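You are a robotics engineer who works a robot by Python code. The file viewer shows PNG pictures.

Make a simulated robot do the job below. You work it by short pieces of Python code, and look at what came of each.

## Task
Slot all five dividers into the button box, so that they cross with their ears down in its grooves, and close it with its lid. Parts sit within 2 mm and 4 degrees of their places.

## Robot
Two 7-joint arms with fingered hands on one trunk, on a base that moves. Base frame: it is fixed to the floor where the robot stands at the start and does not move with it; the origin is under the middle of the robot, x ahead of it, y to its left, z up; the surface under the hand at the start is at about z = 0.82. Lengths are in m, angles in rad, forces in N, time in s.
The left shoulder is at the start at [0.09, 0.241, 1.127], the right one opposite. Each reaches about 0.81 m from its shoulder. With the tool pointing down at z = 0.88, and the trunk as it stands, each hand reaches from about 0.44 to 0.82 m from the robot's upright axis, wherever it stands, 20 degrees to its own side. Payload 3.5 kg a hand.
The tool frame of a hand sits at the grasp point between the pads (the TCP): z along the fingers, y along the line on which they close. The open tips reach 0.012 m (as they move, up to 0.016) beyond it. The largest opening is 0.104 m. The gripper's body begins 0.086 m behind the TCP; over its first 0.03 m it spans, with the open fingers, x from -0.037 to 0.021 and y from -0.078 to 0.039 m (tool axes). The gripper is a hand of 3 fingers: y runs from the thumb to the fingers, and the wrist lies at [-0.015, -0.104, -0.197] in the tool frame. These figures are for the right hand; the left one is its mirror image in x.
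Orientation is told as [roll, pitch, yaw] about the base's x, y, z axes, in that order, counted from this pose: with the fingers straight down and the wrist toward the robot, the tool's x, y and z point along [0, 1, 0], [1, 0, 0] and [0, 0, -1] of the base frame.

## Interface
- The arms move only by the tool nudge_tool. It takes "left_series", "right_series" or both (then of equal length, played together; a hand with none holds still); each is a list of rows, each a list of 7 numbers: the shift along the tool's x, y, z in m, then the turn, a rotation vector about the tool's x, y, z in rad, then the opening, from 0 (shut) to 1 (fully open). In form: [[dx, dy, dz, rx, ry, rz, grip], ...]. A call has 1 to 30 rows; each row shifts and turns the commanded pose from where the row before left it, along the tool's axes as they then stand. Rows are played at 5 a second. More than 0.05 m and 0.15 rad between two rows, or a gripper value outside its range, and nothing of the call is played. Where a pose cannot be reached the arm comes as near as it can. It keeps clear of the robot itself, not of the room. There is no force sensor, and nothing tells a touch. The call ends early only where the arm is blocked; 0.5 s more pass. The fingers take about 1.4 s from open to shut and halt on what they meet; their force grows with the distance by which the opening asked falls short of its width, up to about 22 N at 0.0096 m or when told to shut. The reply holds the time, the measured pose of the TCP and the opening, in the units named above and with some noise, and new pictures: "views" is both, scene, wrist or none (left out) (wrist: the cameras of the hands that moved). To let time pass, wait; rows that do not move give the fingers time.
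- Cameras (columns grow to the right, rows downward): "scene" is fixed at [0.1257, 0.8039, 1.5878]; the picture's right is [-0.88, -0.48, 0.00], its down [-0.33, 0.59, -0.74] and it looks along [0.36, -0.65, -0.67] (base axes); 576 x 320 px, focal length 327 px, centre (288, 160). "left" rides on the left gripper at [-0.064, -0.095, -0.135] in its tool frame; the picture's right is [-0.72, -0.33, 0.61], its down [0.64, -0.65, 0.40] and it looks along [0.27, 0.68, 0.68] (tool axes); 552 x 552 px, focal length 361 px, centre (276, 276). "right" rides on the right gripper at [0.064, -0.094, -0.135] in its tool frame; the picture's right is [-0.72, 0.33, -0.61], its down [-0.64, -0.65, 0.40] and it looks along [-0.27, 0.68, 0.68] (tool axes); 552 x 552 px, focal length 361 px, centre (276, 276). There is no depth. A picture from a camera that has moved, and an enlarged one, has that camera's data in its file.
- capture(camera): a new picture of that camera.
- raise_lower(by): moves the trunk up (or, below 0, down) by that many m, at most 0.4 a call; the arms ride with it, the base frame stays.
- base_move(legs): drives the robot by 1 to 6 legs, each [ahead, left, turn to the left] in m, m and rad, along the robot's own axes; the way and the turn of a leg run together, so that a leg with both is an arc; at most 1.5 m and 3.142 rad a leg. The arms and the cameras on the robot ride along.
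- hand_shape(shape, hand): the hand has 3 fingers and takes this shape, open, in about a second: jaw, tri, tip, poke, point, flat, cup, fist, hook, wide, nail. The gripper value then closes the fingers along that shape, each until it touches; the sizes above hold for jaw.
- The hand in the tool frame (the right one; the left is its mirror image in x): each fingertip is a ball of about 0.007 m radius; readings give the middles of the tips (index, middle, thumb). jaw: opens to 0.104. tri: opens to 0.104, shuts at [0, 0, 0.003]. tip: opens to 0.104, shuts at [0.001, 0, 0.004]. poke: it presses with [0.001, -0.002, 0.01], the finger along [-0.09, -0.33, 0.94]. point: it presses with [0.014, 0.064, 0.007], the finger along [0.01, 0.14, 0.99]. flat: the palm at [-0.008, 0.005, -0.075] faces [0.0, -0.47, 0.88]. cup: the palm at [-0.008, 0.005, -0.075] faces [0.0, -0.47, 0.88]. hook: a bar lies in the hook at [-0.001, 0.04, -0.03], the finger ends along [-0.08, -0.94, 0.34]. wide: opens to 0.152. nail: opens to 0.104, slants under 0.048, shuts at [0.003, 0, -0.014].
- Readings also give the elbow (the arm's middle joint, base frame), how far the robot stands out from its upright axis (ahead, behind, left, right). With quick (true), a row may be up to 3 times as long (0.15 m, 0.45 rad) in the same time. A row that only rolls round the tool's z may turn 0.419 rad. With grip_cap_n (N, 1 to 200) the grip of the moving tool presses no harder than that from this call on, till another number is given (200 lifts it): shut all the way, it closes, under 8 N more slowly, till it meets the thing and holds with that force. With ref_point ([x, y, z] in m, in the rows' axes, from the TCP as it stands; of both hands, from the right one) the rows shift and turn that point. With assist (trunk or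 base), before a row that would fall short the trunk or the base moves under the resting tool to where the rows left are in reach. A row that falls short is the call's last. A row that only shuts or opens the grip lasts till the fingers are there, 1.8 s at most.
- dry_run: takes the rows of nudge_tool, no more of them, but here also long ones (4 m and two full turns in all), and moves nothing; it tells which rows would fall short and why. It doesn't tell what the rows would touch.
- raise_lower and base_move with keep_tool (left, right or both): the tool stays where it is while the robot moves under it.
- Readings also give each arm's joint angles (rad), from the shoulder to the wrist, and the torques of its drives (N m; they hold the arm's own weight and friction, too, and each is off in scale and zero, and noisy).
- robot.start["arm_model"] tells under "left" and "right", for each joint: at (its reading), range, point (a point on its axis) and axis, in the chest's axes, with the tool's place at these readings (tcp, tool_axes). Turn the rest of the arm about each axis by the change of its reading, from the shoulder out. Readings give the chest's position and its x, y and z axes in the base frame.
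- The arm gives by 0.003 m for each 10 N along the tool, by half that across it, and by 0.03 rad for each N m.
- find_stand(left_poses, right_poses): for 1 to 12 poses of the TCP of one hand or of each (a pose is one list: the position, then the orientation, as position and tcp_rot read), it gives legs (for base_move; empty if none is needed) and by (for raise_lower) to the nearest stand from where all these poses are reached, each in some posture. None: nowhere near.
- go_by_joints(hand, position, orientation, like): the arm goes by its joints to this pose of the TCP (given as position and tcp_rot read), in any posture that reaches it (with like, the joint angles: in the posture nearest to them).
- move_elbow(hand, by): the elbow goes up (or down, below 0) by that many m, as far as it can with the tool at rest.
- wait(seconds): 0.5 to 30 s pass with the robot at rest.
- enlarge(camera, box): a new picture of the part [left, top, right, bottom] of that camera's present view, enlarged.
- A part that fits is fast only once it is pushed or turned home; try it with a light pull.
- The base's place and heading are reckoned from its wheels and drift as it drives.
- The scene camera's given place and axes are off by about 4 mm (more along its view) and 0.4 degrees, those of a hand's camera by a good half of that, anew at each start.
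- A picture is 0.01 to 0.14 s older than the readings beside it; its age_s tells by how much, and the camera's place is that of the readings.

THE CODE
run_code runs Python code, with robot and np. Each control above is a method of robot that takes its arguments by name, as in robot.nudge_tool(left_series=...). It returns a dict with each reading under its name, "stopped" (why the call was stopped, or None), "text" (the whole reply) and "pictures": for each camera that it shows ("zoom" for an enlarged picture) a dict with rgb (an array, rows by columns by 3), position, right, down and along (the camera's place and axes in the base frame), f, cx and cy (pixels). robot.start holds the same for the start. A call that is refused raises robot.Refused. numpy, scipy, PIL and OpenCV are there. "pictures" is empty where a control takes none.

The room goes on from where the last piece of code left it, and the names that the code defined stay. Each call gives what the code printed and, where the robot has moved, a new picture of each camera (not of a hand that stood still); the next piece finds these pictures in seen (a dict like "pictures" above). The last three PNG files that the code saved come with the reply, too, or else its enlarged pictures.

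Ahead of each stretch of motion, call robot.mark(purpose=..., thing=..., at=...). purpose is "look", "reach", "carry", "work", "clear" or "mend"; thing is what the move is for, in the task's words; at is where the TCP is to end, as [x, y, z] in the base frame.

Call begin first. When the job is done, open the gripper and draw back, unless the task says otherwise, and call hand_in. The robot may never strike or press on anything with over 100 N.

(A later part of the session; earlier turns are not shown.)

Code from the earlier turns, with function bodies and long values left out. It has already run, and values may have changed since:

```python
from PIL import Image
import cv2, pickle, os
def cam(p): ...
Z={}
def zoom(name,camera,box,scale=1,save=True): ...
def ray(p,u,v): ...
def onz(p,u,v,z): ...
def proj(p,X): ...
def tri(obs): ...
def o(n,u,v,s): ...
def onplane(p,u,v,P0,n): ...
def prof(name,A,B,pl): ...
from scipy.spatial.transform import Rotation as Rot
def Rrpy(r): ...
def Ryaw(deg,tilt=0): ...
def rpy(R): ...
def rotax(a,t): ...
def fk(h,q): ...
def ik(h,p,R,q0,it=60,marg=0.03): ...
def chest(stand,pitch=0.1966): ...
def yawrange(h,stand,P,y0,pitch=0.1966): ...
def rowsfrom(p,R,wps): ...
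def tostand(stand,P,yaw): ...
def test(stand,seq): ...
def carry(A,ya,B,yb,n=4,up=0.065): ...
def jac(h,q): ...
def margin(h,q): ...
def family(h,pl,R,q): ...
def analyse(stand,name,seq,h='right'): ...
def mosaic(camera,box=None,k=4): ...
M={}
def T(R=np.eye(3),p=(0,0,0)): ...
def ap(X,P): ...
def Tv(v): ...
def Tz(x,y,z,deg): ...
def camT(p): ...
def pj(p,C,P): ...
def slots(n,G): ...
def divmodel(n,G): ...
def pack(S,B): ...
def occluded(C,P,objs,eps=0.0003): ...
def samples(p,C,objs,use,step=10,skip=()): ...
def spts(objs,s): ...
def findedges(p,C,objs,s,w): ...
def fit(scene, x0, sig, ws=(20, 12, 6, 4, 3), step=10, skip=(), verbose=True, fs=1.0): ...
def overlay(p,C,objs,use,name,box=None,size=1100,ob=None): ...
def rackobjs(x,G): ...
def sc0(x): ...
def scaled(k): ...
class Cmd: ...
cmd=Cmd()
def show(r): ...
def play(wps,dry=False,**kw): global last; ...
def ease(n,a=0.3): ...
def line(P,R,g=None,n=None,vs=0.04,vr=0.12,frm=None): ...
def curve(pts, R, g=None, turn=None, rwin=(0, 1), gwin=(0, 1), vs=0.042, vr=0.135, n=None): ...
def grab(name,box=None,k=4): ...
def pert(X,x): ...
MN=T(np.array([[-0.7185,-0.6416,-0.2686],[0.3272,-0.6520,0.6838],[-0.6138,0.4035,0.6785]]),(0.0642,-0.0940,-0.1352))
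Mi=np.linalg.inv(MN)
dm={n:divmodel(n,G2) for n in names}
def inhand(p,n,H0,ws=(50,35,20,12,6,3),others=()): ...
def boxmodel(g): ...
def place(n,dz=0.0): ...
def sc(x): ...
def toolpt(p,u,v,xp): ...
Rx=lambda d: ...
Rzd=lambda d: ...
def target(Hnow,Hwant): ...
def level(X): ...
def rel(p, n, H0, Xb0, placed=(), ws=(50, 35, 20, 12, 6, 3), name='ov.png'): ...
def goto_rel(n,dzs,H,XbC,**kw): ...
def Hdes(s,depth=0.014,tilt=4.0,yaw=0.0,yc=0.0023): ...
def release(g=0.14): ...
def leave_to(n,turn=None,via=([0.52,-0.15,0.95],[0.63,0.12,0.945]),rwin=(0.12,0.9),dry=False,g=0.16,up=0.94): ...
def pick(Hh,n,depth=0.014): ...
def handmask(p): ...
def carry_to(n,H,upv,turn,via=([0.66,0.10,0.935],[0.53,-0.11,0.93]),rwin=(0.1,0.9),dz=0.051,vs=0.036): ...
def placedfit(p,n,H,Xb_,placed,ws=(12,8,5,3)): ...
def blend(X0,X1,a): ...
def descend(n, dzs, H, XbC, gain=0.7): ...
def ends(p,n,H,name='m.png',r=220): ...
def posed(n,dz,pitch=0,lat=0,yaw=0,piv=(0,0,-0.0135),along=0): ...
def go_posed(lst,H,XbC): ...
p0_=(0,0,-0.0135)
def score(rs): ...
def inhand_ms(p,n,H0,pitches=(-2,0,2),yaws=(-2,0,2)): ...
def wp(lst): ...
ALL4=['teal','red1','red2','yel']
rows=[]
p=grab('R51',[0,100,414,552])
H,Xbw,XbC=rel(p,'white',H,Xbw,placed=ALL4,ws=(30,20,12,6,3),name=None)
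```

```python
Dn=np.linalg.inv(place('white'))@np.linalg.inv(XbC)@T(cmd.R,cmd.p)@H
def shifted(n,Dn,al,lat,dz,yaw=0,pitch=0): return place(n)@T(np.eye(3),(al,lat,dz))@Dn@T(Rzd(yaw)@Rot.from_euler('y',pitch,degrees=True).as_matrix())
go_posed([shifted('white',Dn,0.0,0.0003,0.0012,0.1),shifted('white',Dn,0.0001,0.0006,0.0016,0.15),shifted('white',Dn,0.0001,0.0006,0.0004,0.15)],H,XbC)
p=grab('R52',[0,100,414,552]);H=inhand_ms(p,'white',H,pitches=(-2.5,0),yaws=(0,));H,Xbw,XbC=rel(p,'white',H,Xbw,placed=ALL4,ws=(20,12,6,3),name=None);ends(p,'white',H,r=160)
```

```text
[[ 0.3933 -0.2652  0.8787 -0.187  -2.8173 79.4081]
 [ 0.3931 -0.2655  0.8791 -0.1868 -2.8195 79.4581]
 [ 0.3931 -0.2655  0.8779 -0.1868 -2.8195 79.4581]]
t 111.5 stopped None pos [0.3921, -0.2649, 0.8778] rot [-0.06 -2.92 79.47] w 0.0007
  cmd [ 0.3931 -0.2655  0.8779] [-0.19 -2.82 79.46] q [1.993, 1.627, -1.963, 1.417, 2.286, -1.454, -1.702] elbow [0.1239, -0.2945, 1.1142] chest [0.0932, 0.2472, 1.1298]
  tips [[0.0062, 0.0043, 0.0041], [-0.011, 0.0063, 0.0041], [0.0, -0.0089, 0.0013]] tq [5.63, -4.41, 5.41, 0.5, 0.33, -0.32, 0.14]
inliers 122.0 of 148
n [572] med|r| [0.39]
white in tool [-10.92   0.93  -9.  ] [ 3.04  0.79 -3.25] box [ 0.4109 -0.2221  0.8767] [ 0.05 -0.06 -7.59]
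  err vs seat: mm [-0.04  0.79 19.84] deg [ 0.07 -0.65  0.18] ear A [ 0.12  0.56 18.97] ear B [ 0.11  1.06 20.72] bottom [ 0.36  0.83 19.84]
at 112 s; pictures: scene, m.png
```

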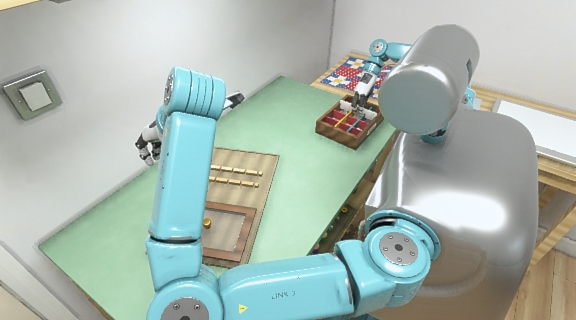

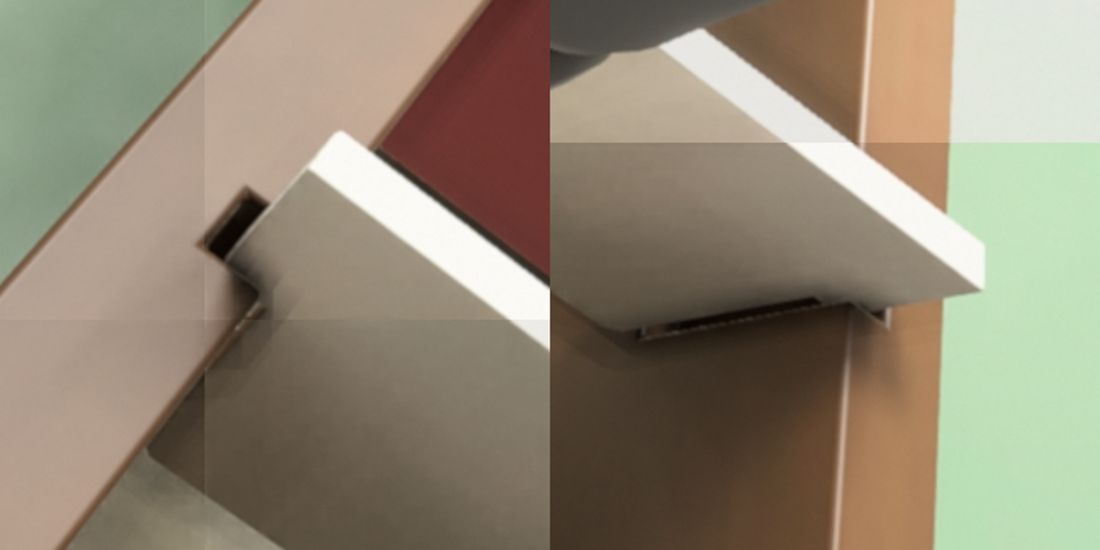

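```python
go_posed([posed('white',dz,-0.55,0.00035,0.12,p0_,0.0) for dz in(0.0192,0.0178,0.0158)],H,XbC)
p=grab('R53',[0,100,414,552]);H=inhand_ms(p,'white',H,pitches=(-1.5,0,2),yaws=(0,));H,Xbw,XbC=rel(p,'white',H,Xbw,placed=ALL4,ws=(20,12,6,3),name=None);ends(p,'white',H,r=160)
```

```text
[[ 0.3933 -0.265   0.8773 -0.2806 -2.8891 79.3988]
 [ 0.3933 -0.265   0.8759 -0.2806 -2.8891 79.3988]
 [ 0.3933 -0.265   0.8739 -0.2806 -2.8891 79.3988]]
t 112.4 stopped None pos [0.3918, -0.2641, 0.8752] rot [-0.11 -2.75 79.47] w 0.0007
  cmd [ 0.3933 -0.265   0.8739] [-0.28 -2.89 79.4 ] q [1.984, 1.627, -1.969, 1.421, 2.288, -1.443, -1.707] elbow [0.1221, -0.2947, 1.1193] chest [0.0932, 0.247, 1.1298]
  tips [[0.0062, 0.0043, 0.0041], [-0.011, 0.0063, 0.0041], [0.0, -0.0089, 0.0013]] tq [5.73, -3.6, 5.53, 1.78, 0.43, -0.37, 0.23]
inliers 118.0 of 136
n [529] med|r| [0.31]
white in tool [-10.95   1.18  -8.61] [ 3.32  0.38 -3.14] box [ 0.41   -0.2217  0.8764] [-0.   -0.   -7.51]
  err vs seat: mm [ 0.64  0.11 15.98] deg [ 0.49 -0.2  -0.01] ear A [ 0.69  0.25 15.71] ear B [ 0.69  0.21 16.25] bottom [ 0.76  0.41 15.98]
at 112 s; pictures: scene, right, m.png
```

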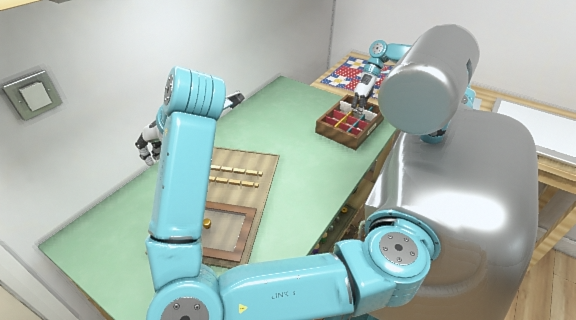

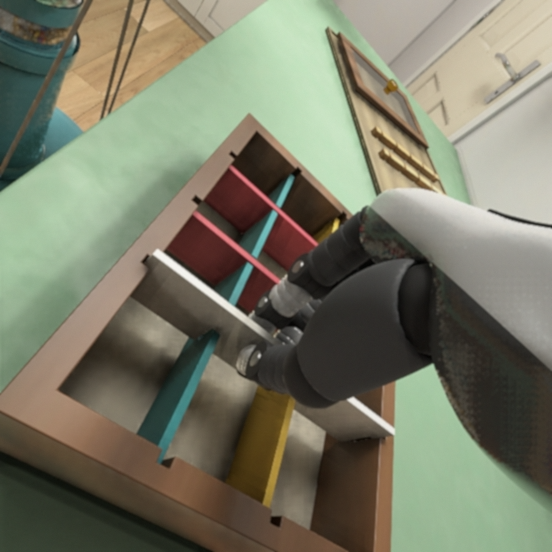

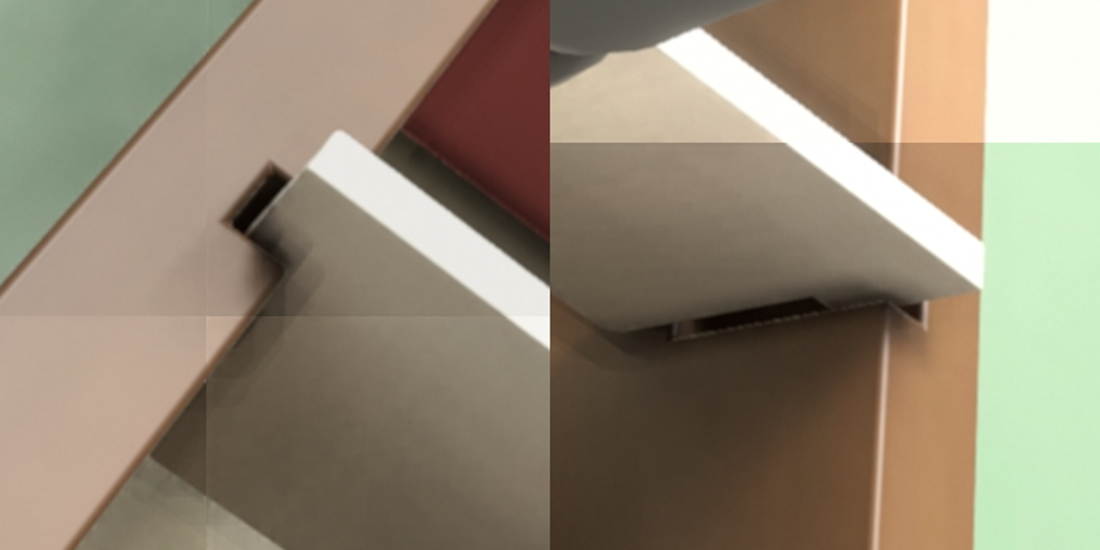

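```python
go_posed([posed('white',dz,-0.1,0.0001,0.0,p0_,0.0002) for dz in(0.015,0.013,0.0105)],H,XbC)
p=grab('R54',[0,100,414,552]);H,Xbw,XbC=rel(p,'white',H,Xbw,placed=ALL4,ws=(30,20,12,6,3),name=None)
overlay(p,camT(p),rel.sc[2],[0,1],'ov.png',box=[0,0,1656,1900],size=900);
```

```text
[[ 0.3938 -0.265   0.8729 -0.3539 -3.3854 79.416 ]
 [ 0.3938 -0.265   0.8709 -0.3539 -3.3854 79.416 ]
 [ 0.3938 -0.265   0.8684 -0.3539 -3.3854 79.416 ]]
t 113.3 stopped None pos [0.3933, -0.2652, 0.8697] rot [-0.11 -3.55 79.53] w 0.0007
  cmd [ 0.3938 -0.265   0.8684] [-0.35 -3.39 79.42] q [1.972, 1.618, -1.981, 1.403, 2.313, -1.433, -1.735] elbow [0.1268, -0.2941, 1.114] chest [0.0932, 0.2471, 1.1298]
  tips [[0.0062, 0.0043, 0.0041], [-0.011, 0.0063, 0.0041], [0.0, -0.0089, 0.0013]] tq [5.9, -4.19, 5.17, 0.84, 0.43, -0.33, 0.16]
n [563] med|r| [0.37]
white in tool [-10.75   0.77  -9.13] [ 3.13  0.7  -3.29] box [ 0.4086 -0.2213  0.8766] [-0.03  0.02 -7.51]
  err vs seat: mm [-0.22  0.54 11.28] deg [-0.53 -0.43  0.23] ear A [-0.12  0.1  10.7 ] ear B [-0.12  0.74 11.87] bottom [ 0.05  0.22 11.29]
at 113 s; pictures: scene, right, ov.png
```

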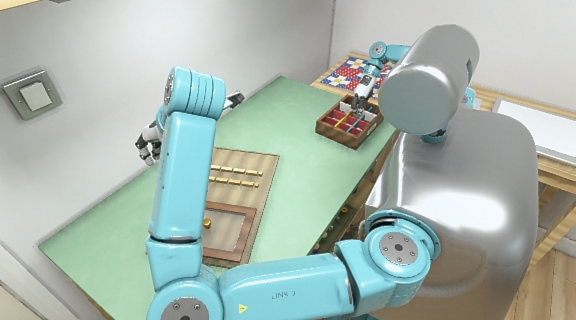

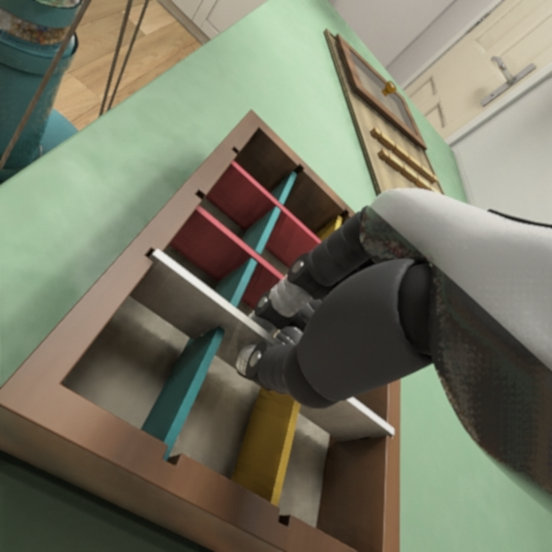

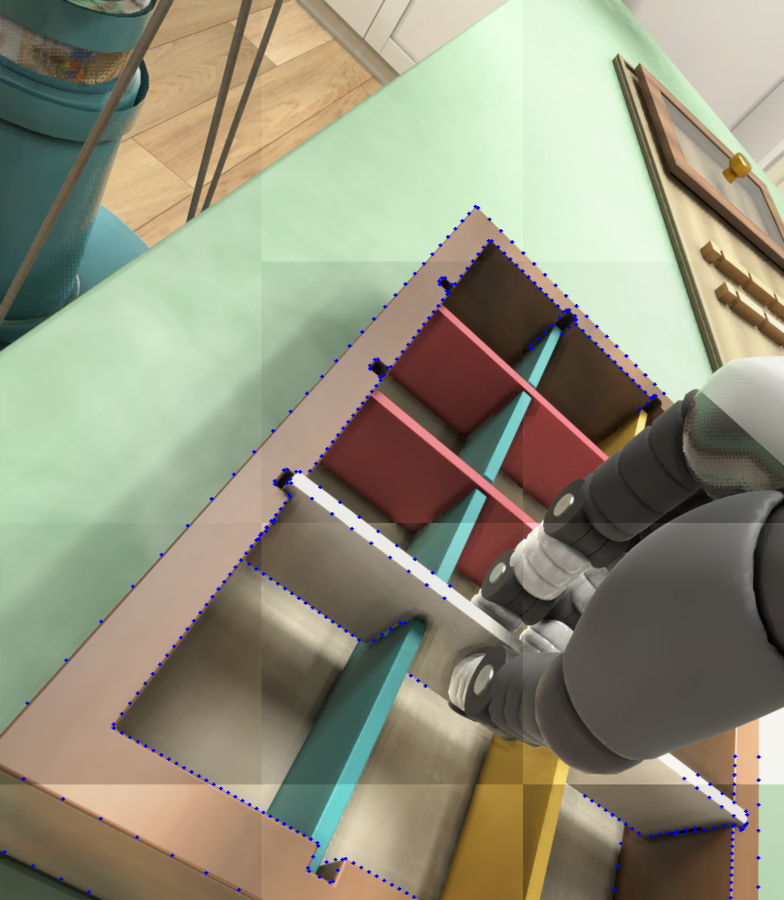

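```python
descend('white',[0.0085,0.0045,0.001,-0.0015],H,XbC,0.5)
p=grab('R55',[0,60,414,552]);H,Xbw,XbC=rel(p,'white',H,Xbw,placed=ALL4,ws=(30,20,12,6,3),name=None)
placedfit(p,'white',H,Xbw,ALL4)
overlay(p,camT(p),placedfit.sc[2],range(6),'ov.png',box=[0,0,1656,1900],size=1100);
```

```text
t 114.2 stopped None pos [0.3924, -0.2639, 0.8578] rot [-0.63 -3.21 79.41] w 0.0009
  cmd [ 0.3938 -0.2648  0.8555] [-0.59 -3.13 79.31] q [1.948, 1.613, -1.998, 1.401, 2.321, -1.395, -1.763] elbow [0.1261, -0.2948, 1.114] chest [0.0928, 0.2474, 1.1299]
  tips [[0.0062, 0.0043, 0.0041], [-0.011, 0.0063, 0.0041], [0.0, -0.0089, 0.0013]] tq [4.28, -3.94, 3.94, 0.88, 0.15, -0.08, 0.1]
n [551] med|r| [0.38]
white in tool [-10.88   0.98  -9.57] [ 3.72  0.76 -3.29] box [ 0.4096 -0.2221  0.876 ] [-0.    0.05 -7.54]
  err vs seat: mm [-0.43  0.18  0.47] deg [ 0.43 -0.11  0.23] ear A [-0.4  -0.02  0.33] ear B [-0.41  0.6   0.62] bottom [-0.37  0.45  0.47]
n [453] med|r| [0.18]
  placed teal [-0.26 -0.26  0.03] [-0.11 -0.08 -0.01] sd [0.35 0.13 0.33]
  placed red1 [-0.05  0.12  0.33] [-0.22 -0.09  0.07] sd [0.15 0.42 0.26]
  placed red2 [-0.2  -0.22  0.15] [0.26 0.04 0.04] sd [0.13 0.36 0.3 ]
  placed yel [-0.11  0.26  0.15] [-0.04  0.06 -0.03] sd [0.81 0.31 0.33]
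at 114 s; pictures: scene, right, ov.png
```

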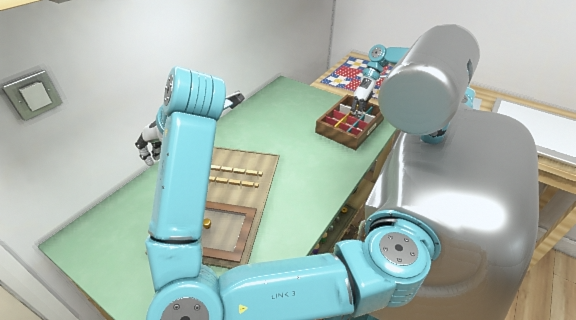

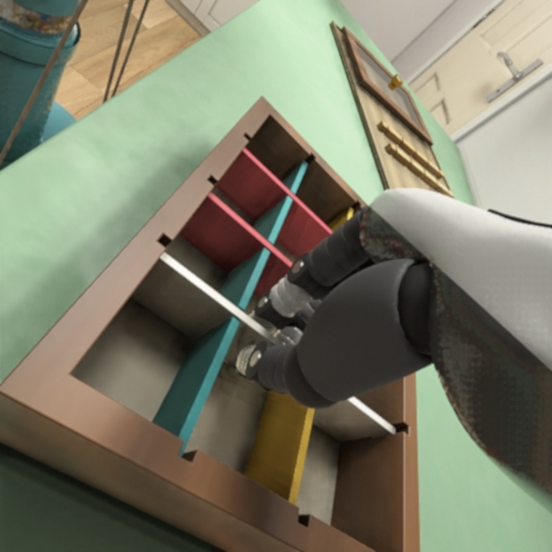

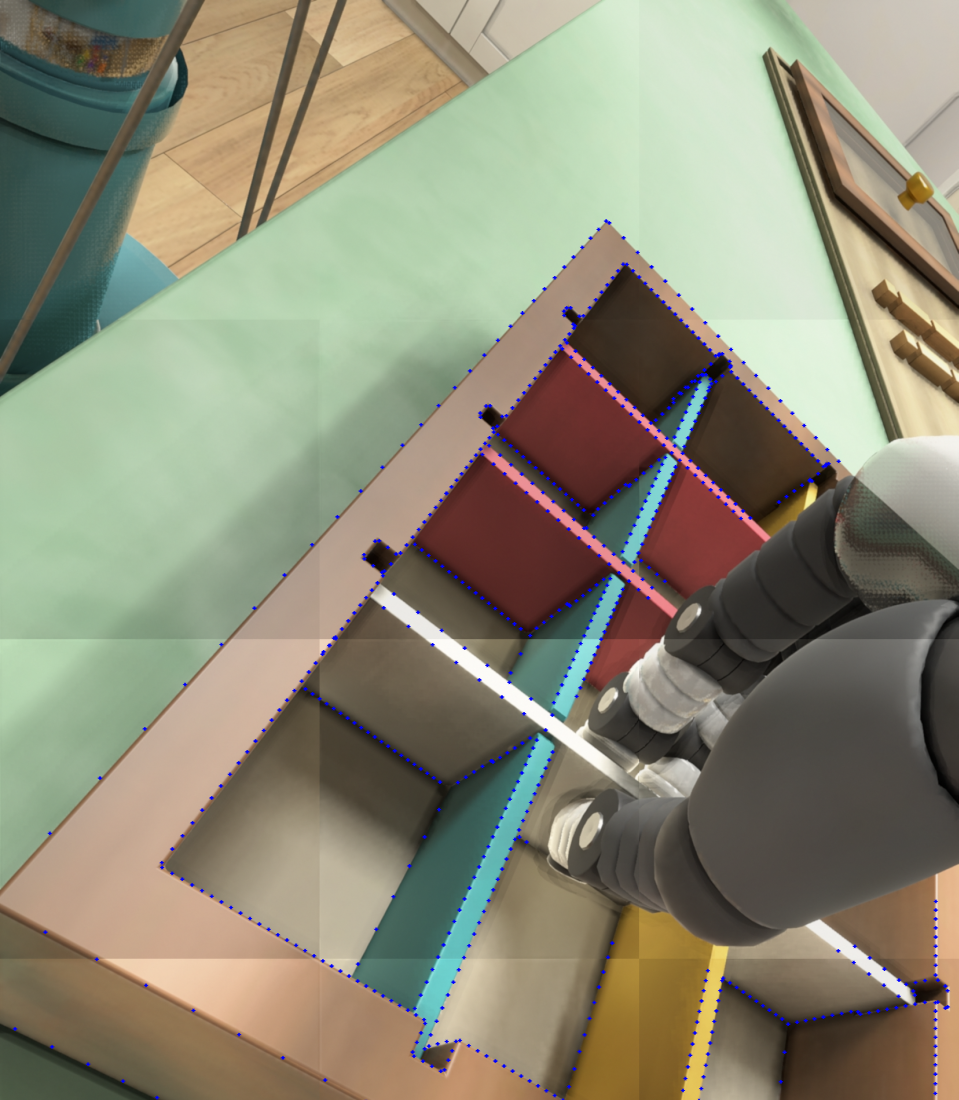

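```python
XbC_white=XbC
LD=dict(Lo=0.2345,Wo=0.1745,tf=0.008,bw=0.024,bl=0.024)
def lidmodel(g):
    A=g['Lo']/2;B_=g['Wo']/2;a=A-g['bl'];b=B_-g['bw'];tf=g['tf'];S=[];Bx=[];up=(0,0,1)
    for sw,h,Hh,l,Ll in((0,a,A,b,B_),(1,b,B_,a,A)):
        f=(lambda n,t,z:(n,t,z)) if sw==0 else (lambda n,t,z:(t,n,z))
        for e in(-1,1):
            S.append((f(e*Hh,-Ll,0),f(e*Hh,Ll,0),f(e,0,0),up,'out'))
            S.append((f(e*Hh,-Ll,-tf),f(e*Hh,Ll,-tf),f(e,0,0),f(e,0,0),'low'))
            S.append((f(e*h,-l,0),f(e*h,l,0),f(-e,0,0),up,'in'))
            q=np.array([f(e*h,-Ll,-tf),f(e*Hh,Ll,0)]);Bx.append((q.min(0),q.max(0)))
    for e in(-1,1):
        for k in(-1,1): S.append(((e*A,k*B_,0),(e*A,k*B_,-tf),(e,0,0),(0,k,0),'corner'))
    return pack(S,Bx)
lk=list(LD.keys())
M['L2']=mosaic('left',[322,230,552,552],4)
M['lidside2']=mosaic('right',[320,10,458,148],4)
Xl0=Tz(0.586,0.426,0.84,18.4)
vs=[M['L2'],Z['h'],M['lidside'],M['lidside2'],M['R46']]
inits=[]
for q in vs:
    m=lidmodel(LD);sc=lambda x:[(q,camT(q),[(m,pert(Xl0,x))],[0])]
    x=fit(sc,[0.001,0.005,0,0,0,0] if q is Z['h'] else [0]*6,[0.004]*3+[0.005]*2+[0.01],ws=(30,20,12,8));inits.append(x)
def sc(x):
    m=lidmodel(dict(zip(lk,x[30:])));return [(q,camT(q),[(m,pert(Xl0,x[6*i:6*i+6]))],[0]) for i,q in enumerate(vs)]
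x=fit(sc,np.r_[np.concatenate(inits),[LD[k] for k in lk]],([0.003]*3+[0.004]*2+[0.006])*5+[0.001,0.001,0.002,0.003,0.003],ws=(10,8,5,3))
LD1=dict(zip(lk,x[30:]));print({k:round(float(v)*1000,2) for k,v in LD1.items()})
Xls=[pert(Xl0,x[6*i:6*i+6]) for i in range(5)]
for X in Xls: print(X[:3,3],Rot.from_matrix(X[:3,:3]).as_euler('xyz',degrees=True))
overlay(*sc(x)[0],'ov.png',size=1100);overlay(*sc(x)[2],'ov2.png',size=900);
```

```text
n [124] med|r| [0.43]
n [229] med|r| [0.33]
n [201] med|r| [0.51]
n [238] med|r| [0.48]
n [93] med|r| [0.71]
n [123, 224, 200, 220, 92] med|r| [0.08, 0.14, 0.18, 0.31, 0.2]
{'Lo': 234.74, 'Wo': 174.44, 'tf': 7.68, 'bw': 23.78, 'bl': 24.08}
[0.5823 0.4305 0.8382] [-0.0095 -0.0307 18.8367]
[0.5819 0.4351 0.8431] [-0.0998 -0.265  18.5795]
[0.5778 0.4349 0.8375] [-0.0921 -0.0456 18.9847]
[0.5877 0.4202 0.8381] [ 0.1849 -0.2281 18.8797]
[0.581  0.4274 0.8389] [-0.3616 -0.0402 18.6008]
at 114 s; pictures: ov.png, ov2.png
```

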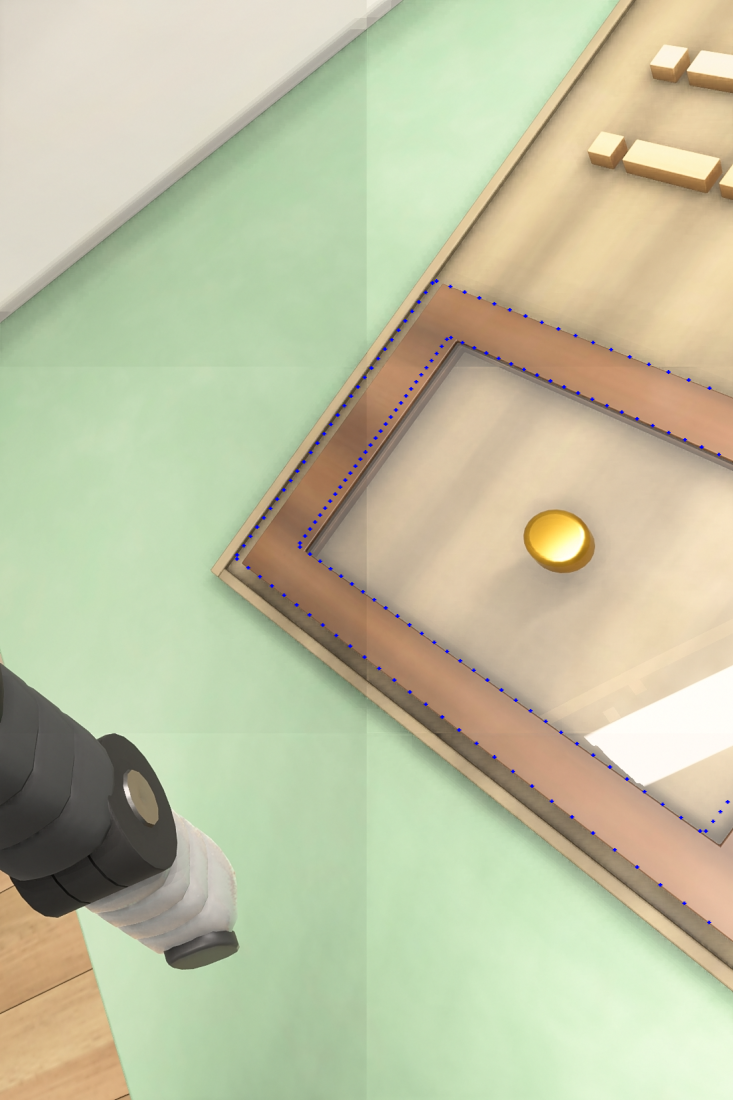

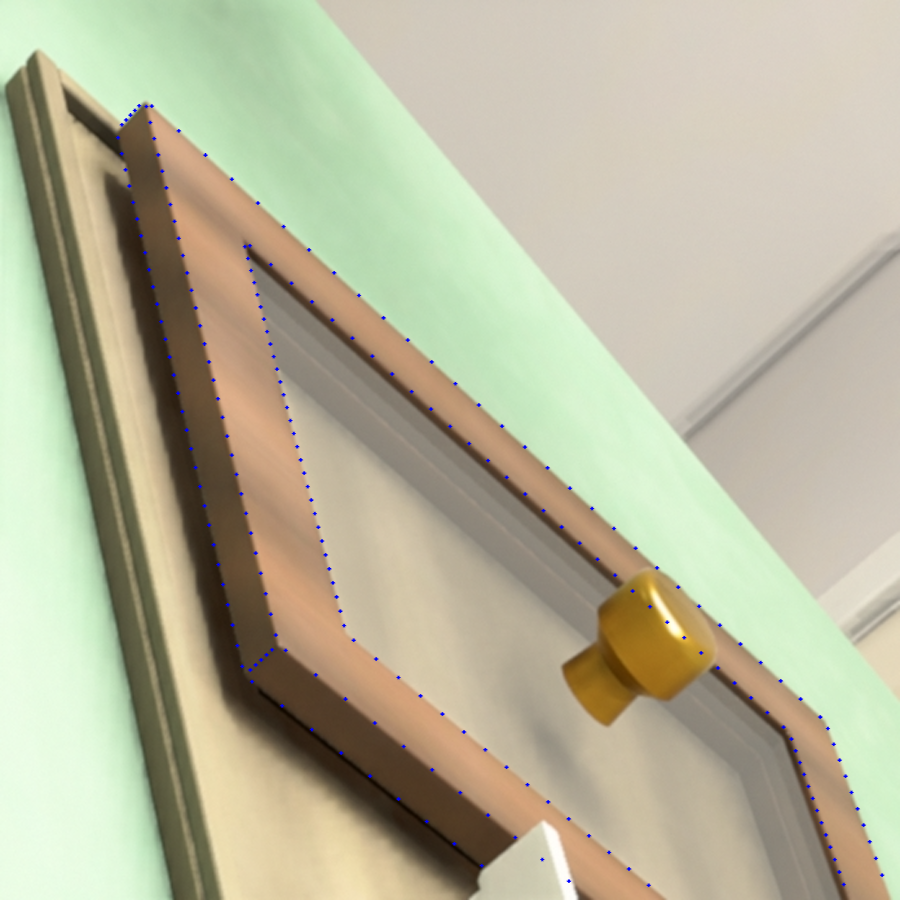

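```python
q=M['lidside'];X=Xls[2];s=552/900;Xi=np.linalg.inv(X)
vd=X[:3,3]-q['position'];vd[2]=0;vd/=np.linalg.norm(vd)
for k,(u,v) in dict(top1=(648,571),top2=(717,648),headlo1=(600,610),headlo2=(667,699),under1=(599,637),under2=(640,693),stem1=(562,667),stem2=(610,725),topc=(690,607)).items():
    P=ap(Xi,onplane(q,u*s,v*s,X[:3,3],vd));print(k,(P*1000).round(1))
for k,(u,v) in dict(a=(788,735),b=(778,745),c=(765,757),d=(742,768)).items():
    print(k,(ap(Xi,onplane(q,u*s,v*s,ap(X,[0,LD1['Wo']/2-LD1['bw'],0]),X[:3,1]))*1000).round(1))
z=zoom('k','right',[365,55,425,115],1.6)
q=Z['h'];X=Xls[1];print((ap(np.linalg.inv(X),onplane(q,735/2.5,298/2.5,ap(X,[0,0,0.024]),X[:3,2]))*1000).round(1))
```

```text
top1 [-8.6  6.5 21.2]
top2 [ 7.8 -5.9 22.8]
headlo1 [-8.9  6.7  9.9]
headlo2 [ 8.9 -6.7  9.8]
under1 [-5.8  4.3  6.7]
under2 [ 5.4 -4.1  6.5]
stem1 [-6.   4.5 -2.3]
stem2 [ 6.2 -4.7 -1.7]
topc [ 0.1 -0.1 23.4]
a [93.8 63.4 -0.6]
b [94.3 63.4 -3.6]
c [94.6 63.4 -7.3]
d [ 92.8  63.4 -12.3]
[-1.8  1.3 24. ]
at 114 s; pictures: k.png
```

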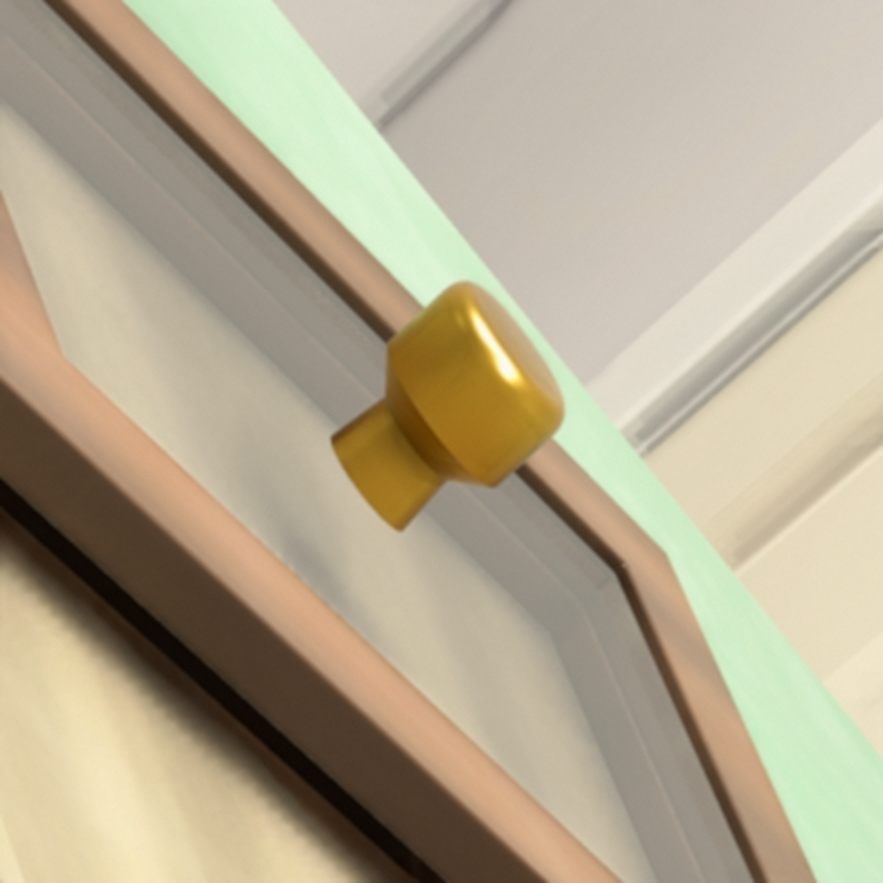

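```python
Xl=Tz(0.5815,0.4275,0.838,18.75)
Pk=Xl[:3,3]+Ryaw(24)@np.array([0.0033,-0.0025,0])+[0,0,0.019]
w0=release();g0=cmd.g;cmd.g=0.14
w=curve([cmd.p+[0,0,0.04],[cmd.p[0],cmd.p[1],0.935],[0.52,-0.12,0.945],[0.58,0.25,0.94],Pk+[0,0,0.065],Pk+[0,0,0.03]],Ryaw(24),g=0.40,rwin=(0.12,0.8),gwin=(0.15,0.6))
cmd.g=g0
print(len(w));r=play(w0+w,dry=True)
seq=[w[2],w[6],w[10],w[14],w[18],w[-1],(Pk,Ryaw(24),0.1),(Pk+[0,0,0.07],Ryaw(24),0.1),(np.array([0.58,0.2,0.93]),Ryaw(45),0.1),(np.array([0.52,-0.1,0.93]),Ryaw(72),0.1),(np.array([0.41,-0.223,0.925]),Ryaw(87.7),0.1),(np.array([0.41,-0.223,0.895]),Ryaw(87.7),0.1),(np.array([0.41,-0.223,0.97]),Ryaw(87.7),0.1)]
r=play(seq,dry=True);print(r['text'])
```

```text
23
24 rows: every row is in reach
13 rows: every row is in reach
every row is in reach
right fingertips at the last pose, as now bent (base frame): [[0.403, -0.218, 0.966], [0.421, -0.217, 0.966], [0.409, -0.232, 0.968]]
at 114 s; pictures: scene
```

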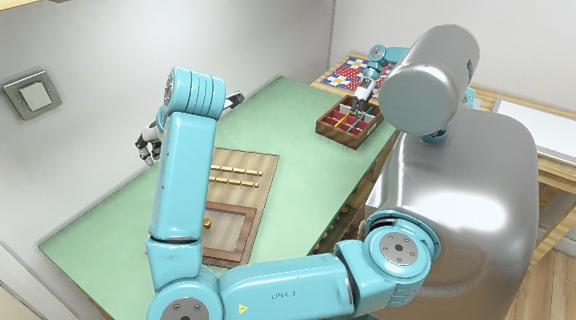

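```python
robot.mark(purpose='clear',thing='white divider',at=[0.394,-0.265,0.93])
play(w0)
robot.mark(purpose='reach',thing='lid',at=[float(Pk[0]),float(Pk[1]),float(Pk[2])])
play(w)
def handmask_open(p):
    k=p['f']/360.9;m=np.zeros(p['rgb'].shape[:2],np.uint8)
    poly=np.array([(552,215),(400,183),(358,203),(297,235),(246,295),(215,385),(218,410),(280,435),(335,432),(428,378),(470,470),(552,530)],float)
    cv2.fillPoly(m,[np.round((poly-276)*k+[p['cx'],p['cy']]).astype(np.int32)],1);return m>0
p=grab('R56');p['mask']=handmask_open(p)
lm=lidmodel(LD1)
sc=lambda x:[(p,camT(p),[(lm,pert(Xl,x))],[0])]
x=fit(sc,[0]*6,[0.004]*3+[0.005]*2+[0.01],ws=(40,30,20,12,6,3));X=pert(Xl,x);Hh=MN@np.linalg.inv(camT(p))@X
print(X[:3,3],Rot.from_matrix(X[:3,:3]).as_euler('xyz',degrees=True),'in tool',Hh[:3,3]*1000,fit.sd*1000)
im=overlay(*sc(x)[0],None,size=1100)
for zz,rr in((0.0225,0.0095),(0.010,0.011),(-0.002,0.0075)):
    for a in np.arange(0,6.28,0.3):
        u,v=proj(p,ap(X,[rr*np.cos(a),rr*np.sin(a),zz]))*1100/2208;cv2.circle(im,(int(u),int(v)),1,(255,0,0),-1)
Image.fromarray(im).save('ov.png')
zoom('k','scene',[305,94,401,152],2);
```

```text
t 115.4 stopped None pos [0.3931, -0.2645, 0.8551] rot [-0.52 -3.21 79.41] w 0.0162
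  cmd [ 0.3938 -0.2648  0.8555] [-0.59 -3.13 79.31] q [1.944, 1.611, -2.002, 1.4, 2.323, -1.391, -1.766] elbow [0.1261, -0.2948, 1.114] chest [0.0932, 0.2471, 1.1298]
  tips [[0.0062, 0.0137, 0.0046], [-0.0109, 0.0141, 0.0042], [0.0012, -0.0155, 0.0028]] tq [5.95, -2.5, 5.65, 1.43, 0.37, -0.45, 0.19]
t 120.5 stopped None pos [0.5783, 0.4312, 0.8864] rot [-0.11 -0.06 23.89] w 0.0422
  cmd [0.5779 0.4295 0.887 ] [ 0.  0. 24.] q [1.792, -0.265, -1.766, 1.086, 1.1, -1.058, 1.124] elbow [0.3992, 0.1133, 1.1241] chest [0.0932, 0.2476, 1.1288]
  tips [[0.0055, 0.0283, 0.0042], [-0.0112, 0.0284, 0.0037], [-0.0003, -0.0283, 0.0033]] tq [13.63, 0.29, 4.72, 0.92, -0.31, 0.16, 0.23]
n [102] med|r| [0.36]
[0.5816 0.4303 0.8379] [ 0.0315 -0.0906 19.1746] in tool [-1.5823  2.269  46.8474] [0.0559 0.05   0.1382 1.926  2.5801 0.8553]
at 120 s; pictures: scene, right, ov.png, k.png
```

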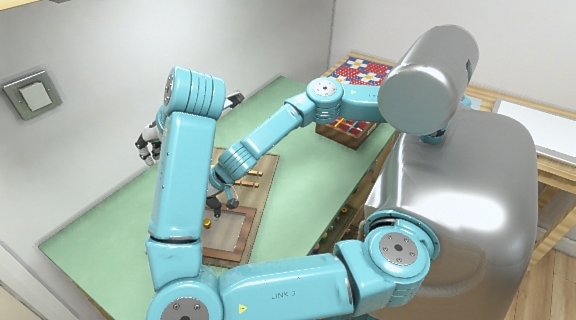

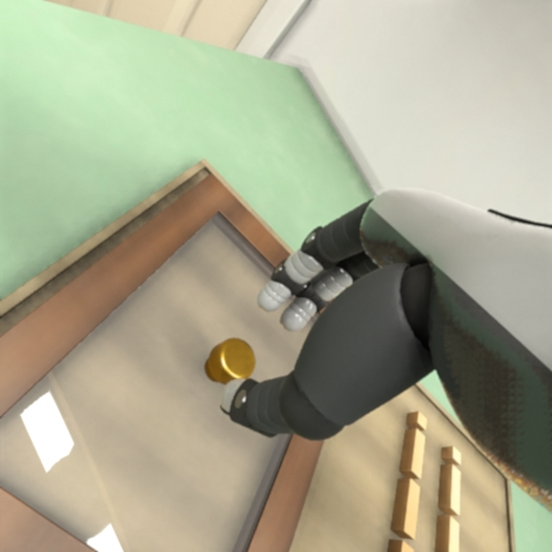

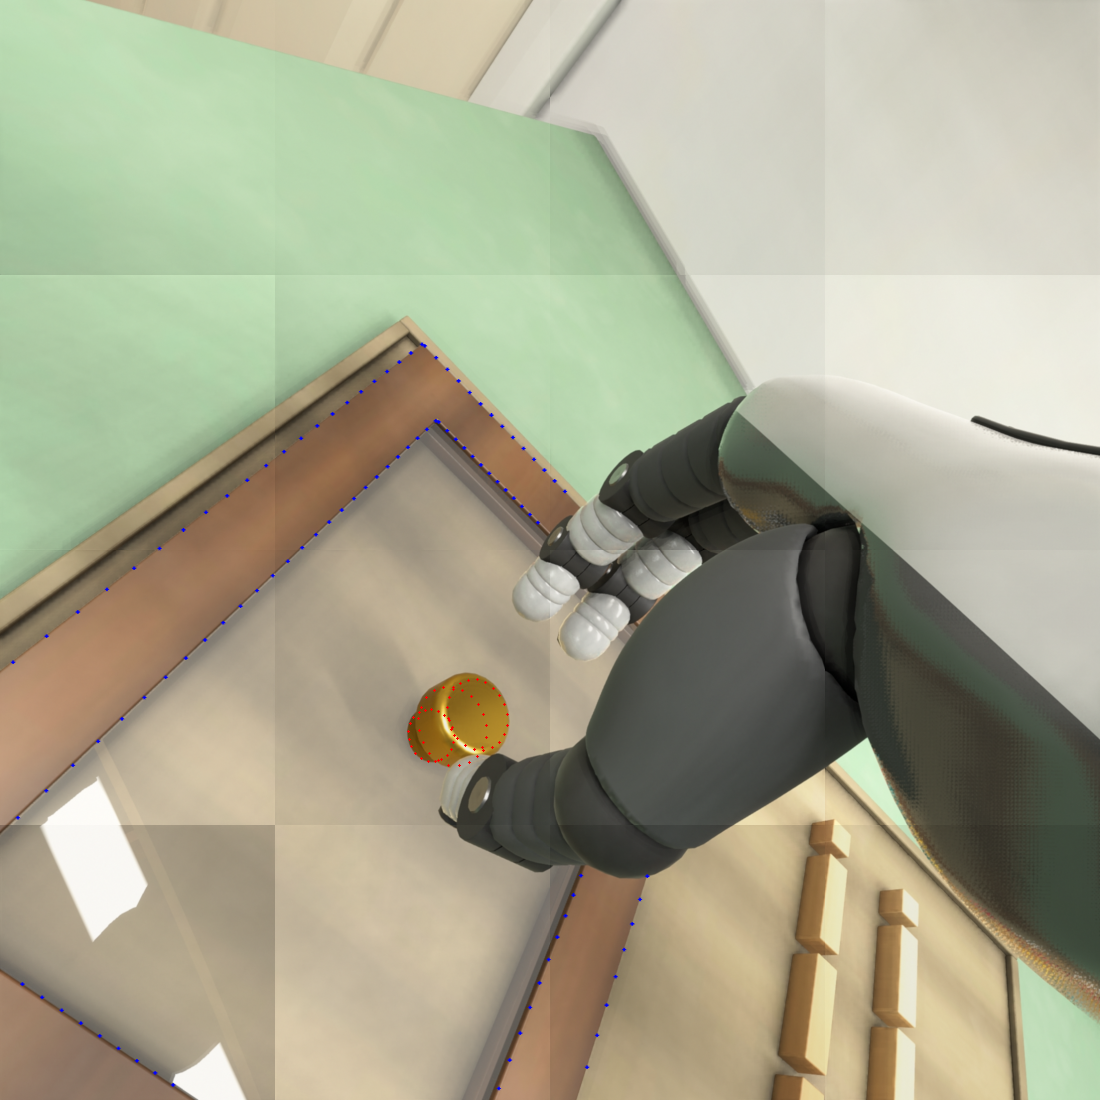

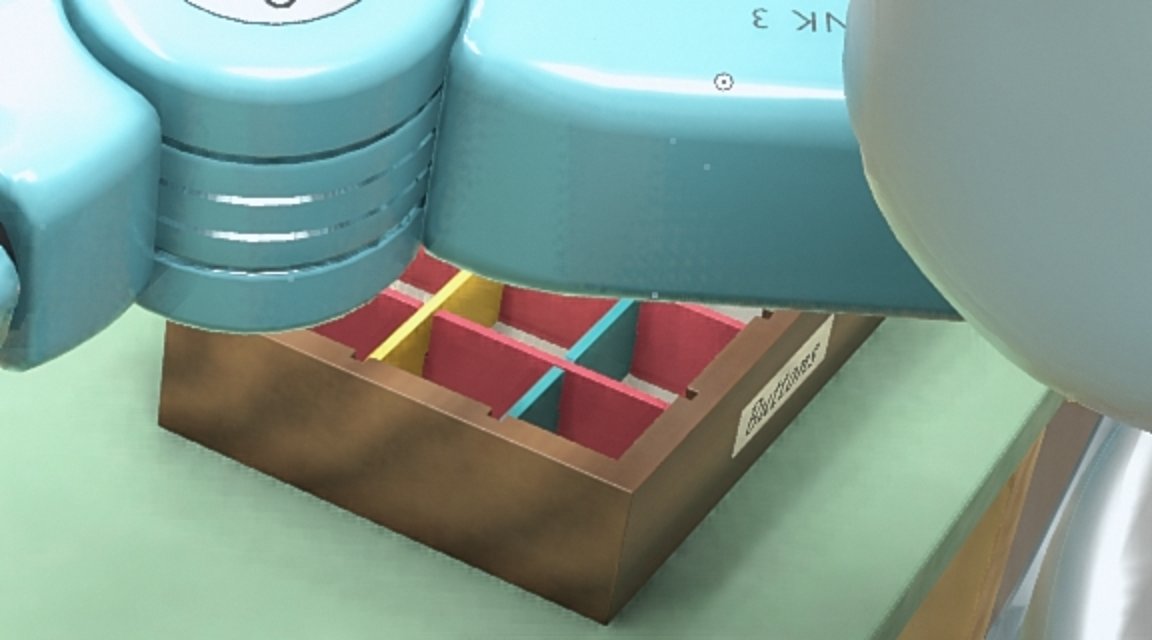

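```python
d=Hh[:3,3]-np.array([-0.0033,0.0025,0.0185]);Pg=cmd.p+cmd.R@d;print(d)
w=[(Pg+[0,0,dz],cmd.R,g) for dz,g in((0.023,0.40),(0.013,0.38),(0.004,0.35),(0.0,0.33))]+[(Pg,cmd.R,0.0)]
play(w,grip_cap_n=14)
p=grab('R57',[0,100,414,552]);p['mask']=handmask_open(p)
def lidinhand(p,H0,ws=(30,20,12,6,3)):
    C=camT(p);Tl=C@Mi
    sc=lambda x:[(p,C,[(lm,Tl@pert(H0,x))],[0])]
    x=fit(sc,[0]*6,[0.003]*3+[0.03]*3,ws=ws,step=6);H=pert(H0,x);lidinhand.sc=sc(x)[0]
    W=Tl@H
    print('lid in tool',(H[:3,3]*1000).round(2),np.degrees(Rot.from_matrix(H[:3,:3]@H00[:3,:3].T).as_rotvec()).round(2),'world',W[:3,3],Rot.from_matrix(W[:3,:3]).as_euler('xyz',degrees=True).round(2),'sd',(fit.sd[:3]*1000).round(2),np.degrees(fit.sd[3:]).round(2));return H
H00=T(np.eye(3),-d)@Hh
H=lidinhand(p,H00);overlay(*lidinhand.sc,'ov.png',size=1000);
```

```text
[ 0.0017 -0.0002  0.0283]
t 122.9 stopped None pos [0.5758, 0.4304, 0.8572] rot [-0.11 -0.06 23.89] w 0.0192
  cmd [0.577  0.431  0.8587] [ 0.  0. 24.] q [1.644, -0.265, -1.669, 1.054, 0.932, -1.096, 1.084] elbow [0.3952, 0.1123, 1.0851] chest [0.0912, 0.2471, 1.1295]
  tips [[0.0062, 0.0149, 0.0021], [-0.0116, 0.015, 0.0042], [0.0006, -0.0173, 0.0025]] tq [12.97, -1.72, 5.16, 1.55, -0.35, 0.25, 0.28]
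n [102] med|r| [0.31]
lid in tool [-2.61  2.37 18.88] [ 0.14  0.07 -0.02] world [0.5799 0.4297 0.8383] [ 0.21  0.09 19.19] sd [0.04 0.05 0.14] [0.11 0.16 0.04]
at 123 s; pictures: scene, right, ov.png
```

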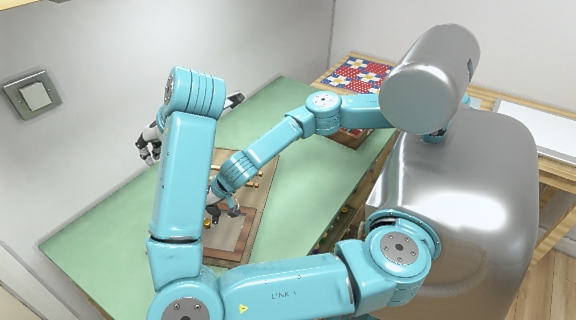

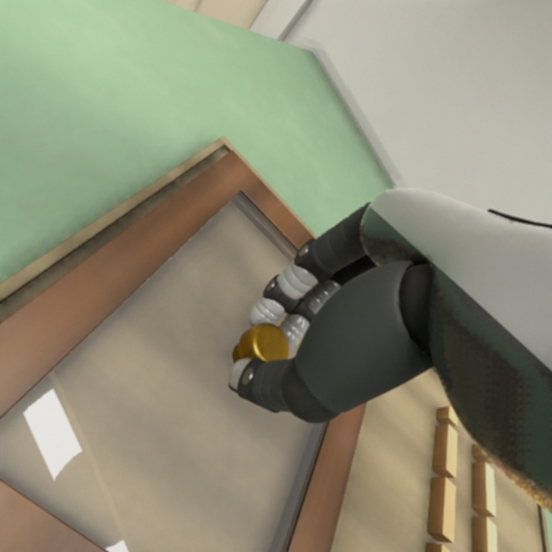

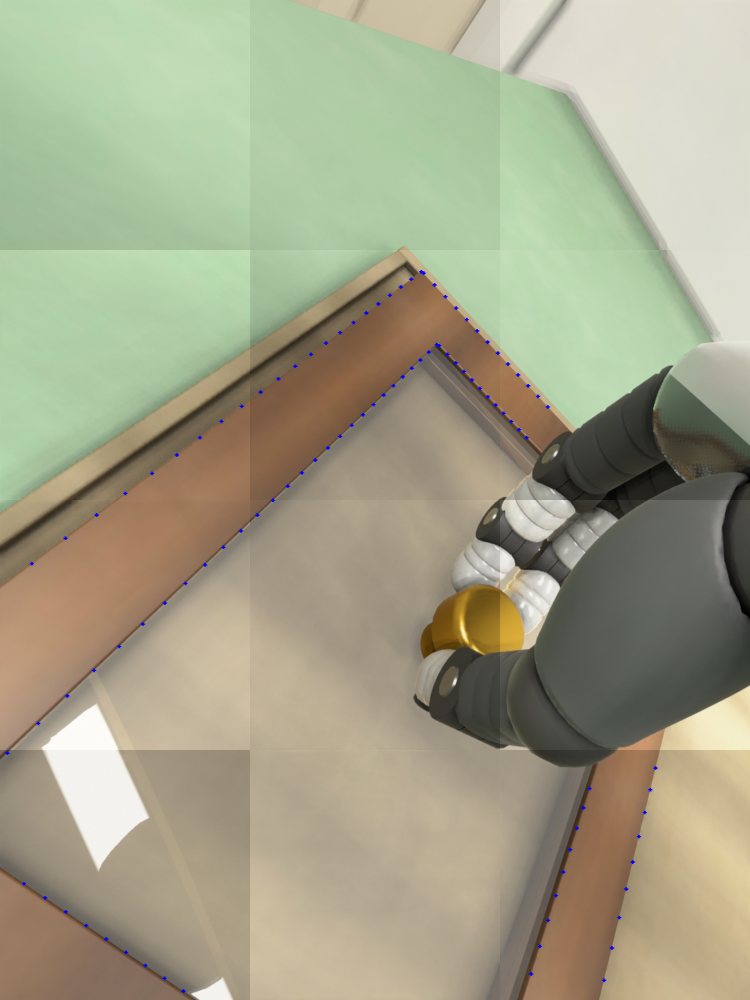

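```python
robot.mark(purpose='carry',thing='lid',at=[0.41,-0.224,0.902])
play([(cmd.p+[0,0,d],cmd.R,0.0) for d in(0.003,0.008,0.014)])
p=grab('R58',[0,100,414,552]);p['mask']=handmask_open(p);H=lidinhand(p,H,ws=(50,35,20,12,6,3));overlay(*lidinhand.sc,'ov.png',size=800);
```

```text
t 123.9 stopped None pos [0.5773, 0.4298, 0.8722] rot [-0.06 -0.06 23.89] w 0.0174
  cmd [0.577  0.431  0.8727] [ 0.  0. 24.] q [1.649, -0.257, -1.613, 1.073, 0.918, -1.14, 1.059] elbow [0.3932, 0.1123, 1.0892] chest [0.0927, 0.2473, 1.129]
  tips [[0.0055, 0.0145, 0.0037], [-0.0111, 0.0147, 0.0028], [0.0002, -0.0174, 0.0032]] tq [14.29, -1.66, 5.8, 1.61, -0.38, 0.19, 0.15]
n [104] med|r| [0.27]
lid in tool [-3.12  2.57 19.05] [ 1.02 -0.9  -2.6 ] world [0.5802 0.4295 0.8538] [-0.88  0.91 21.67] sd [0.04 0.05 0.12] [0.1  0.14 0.04]
at 124 s; pictures: scene, right, ov.png
```

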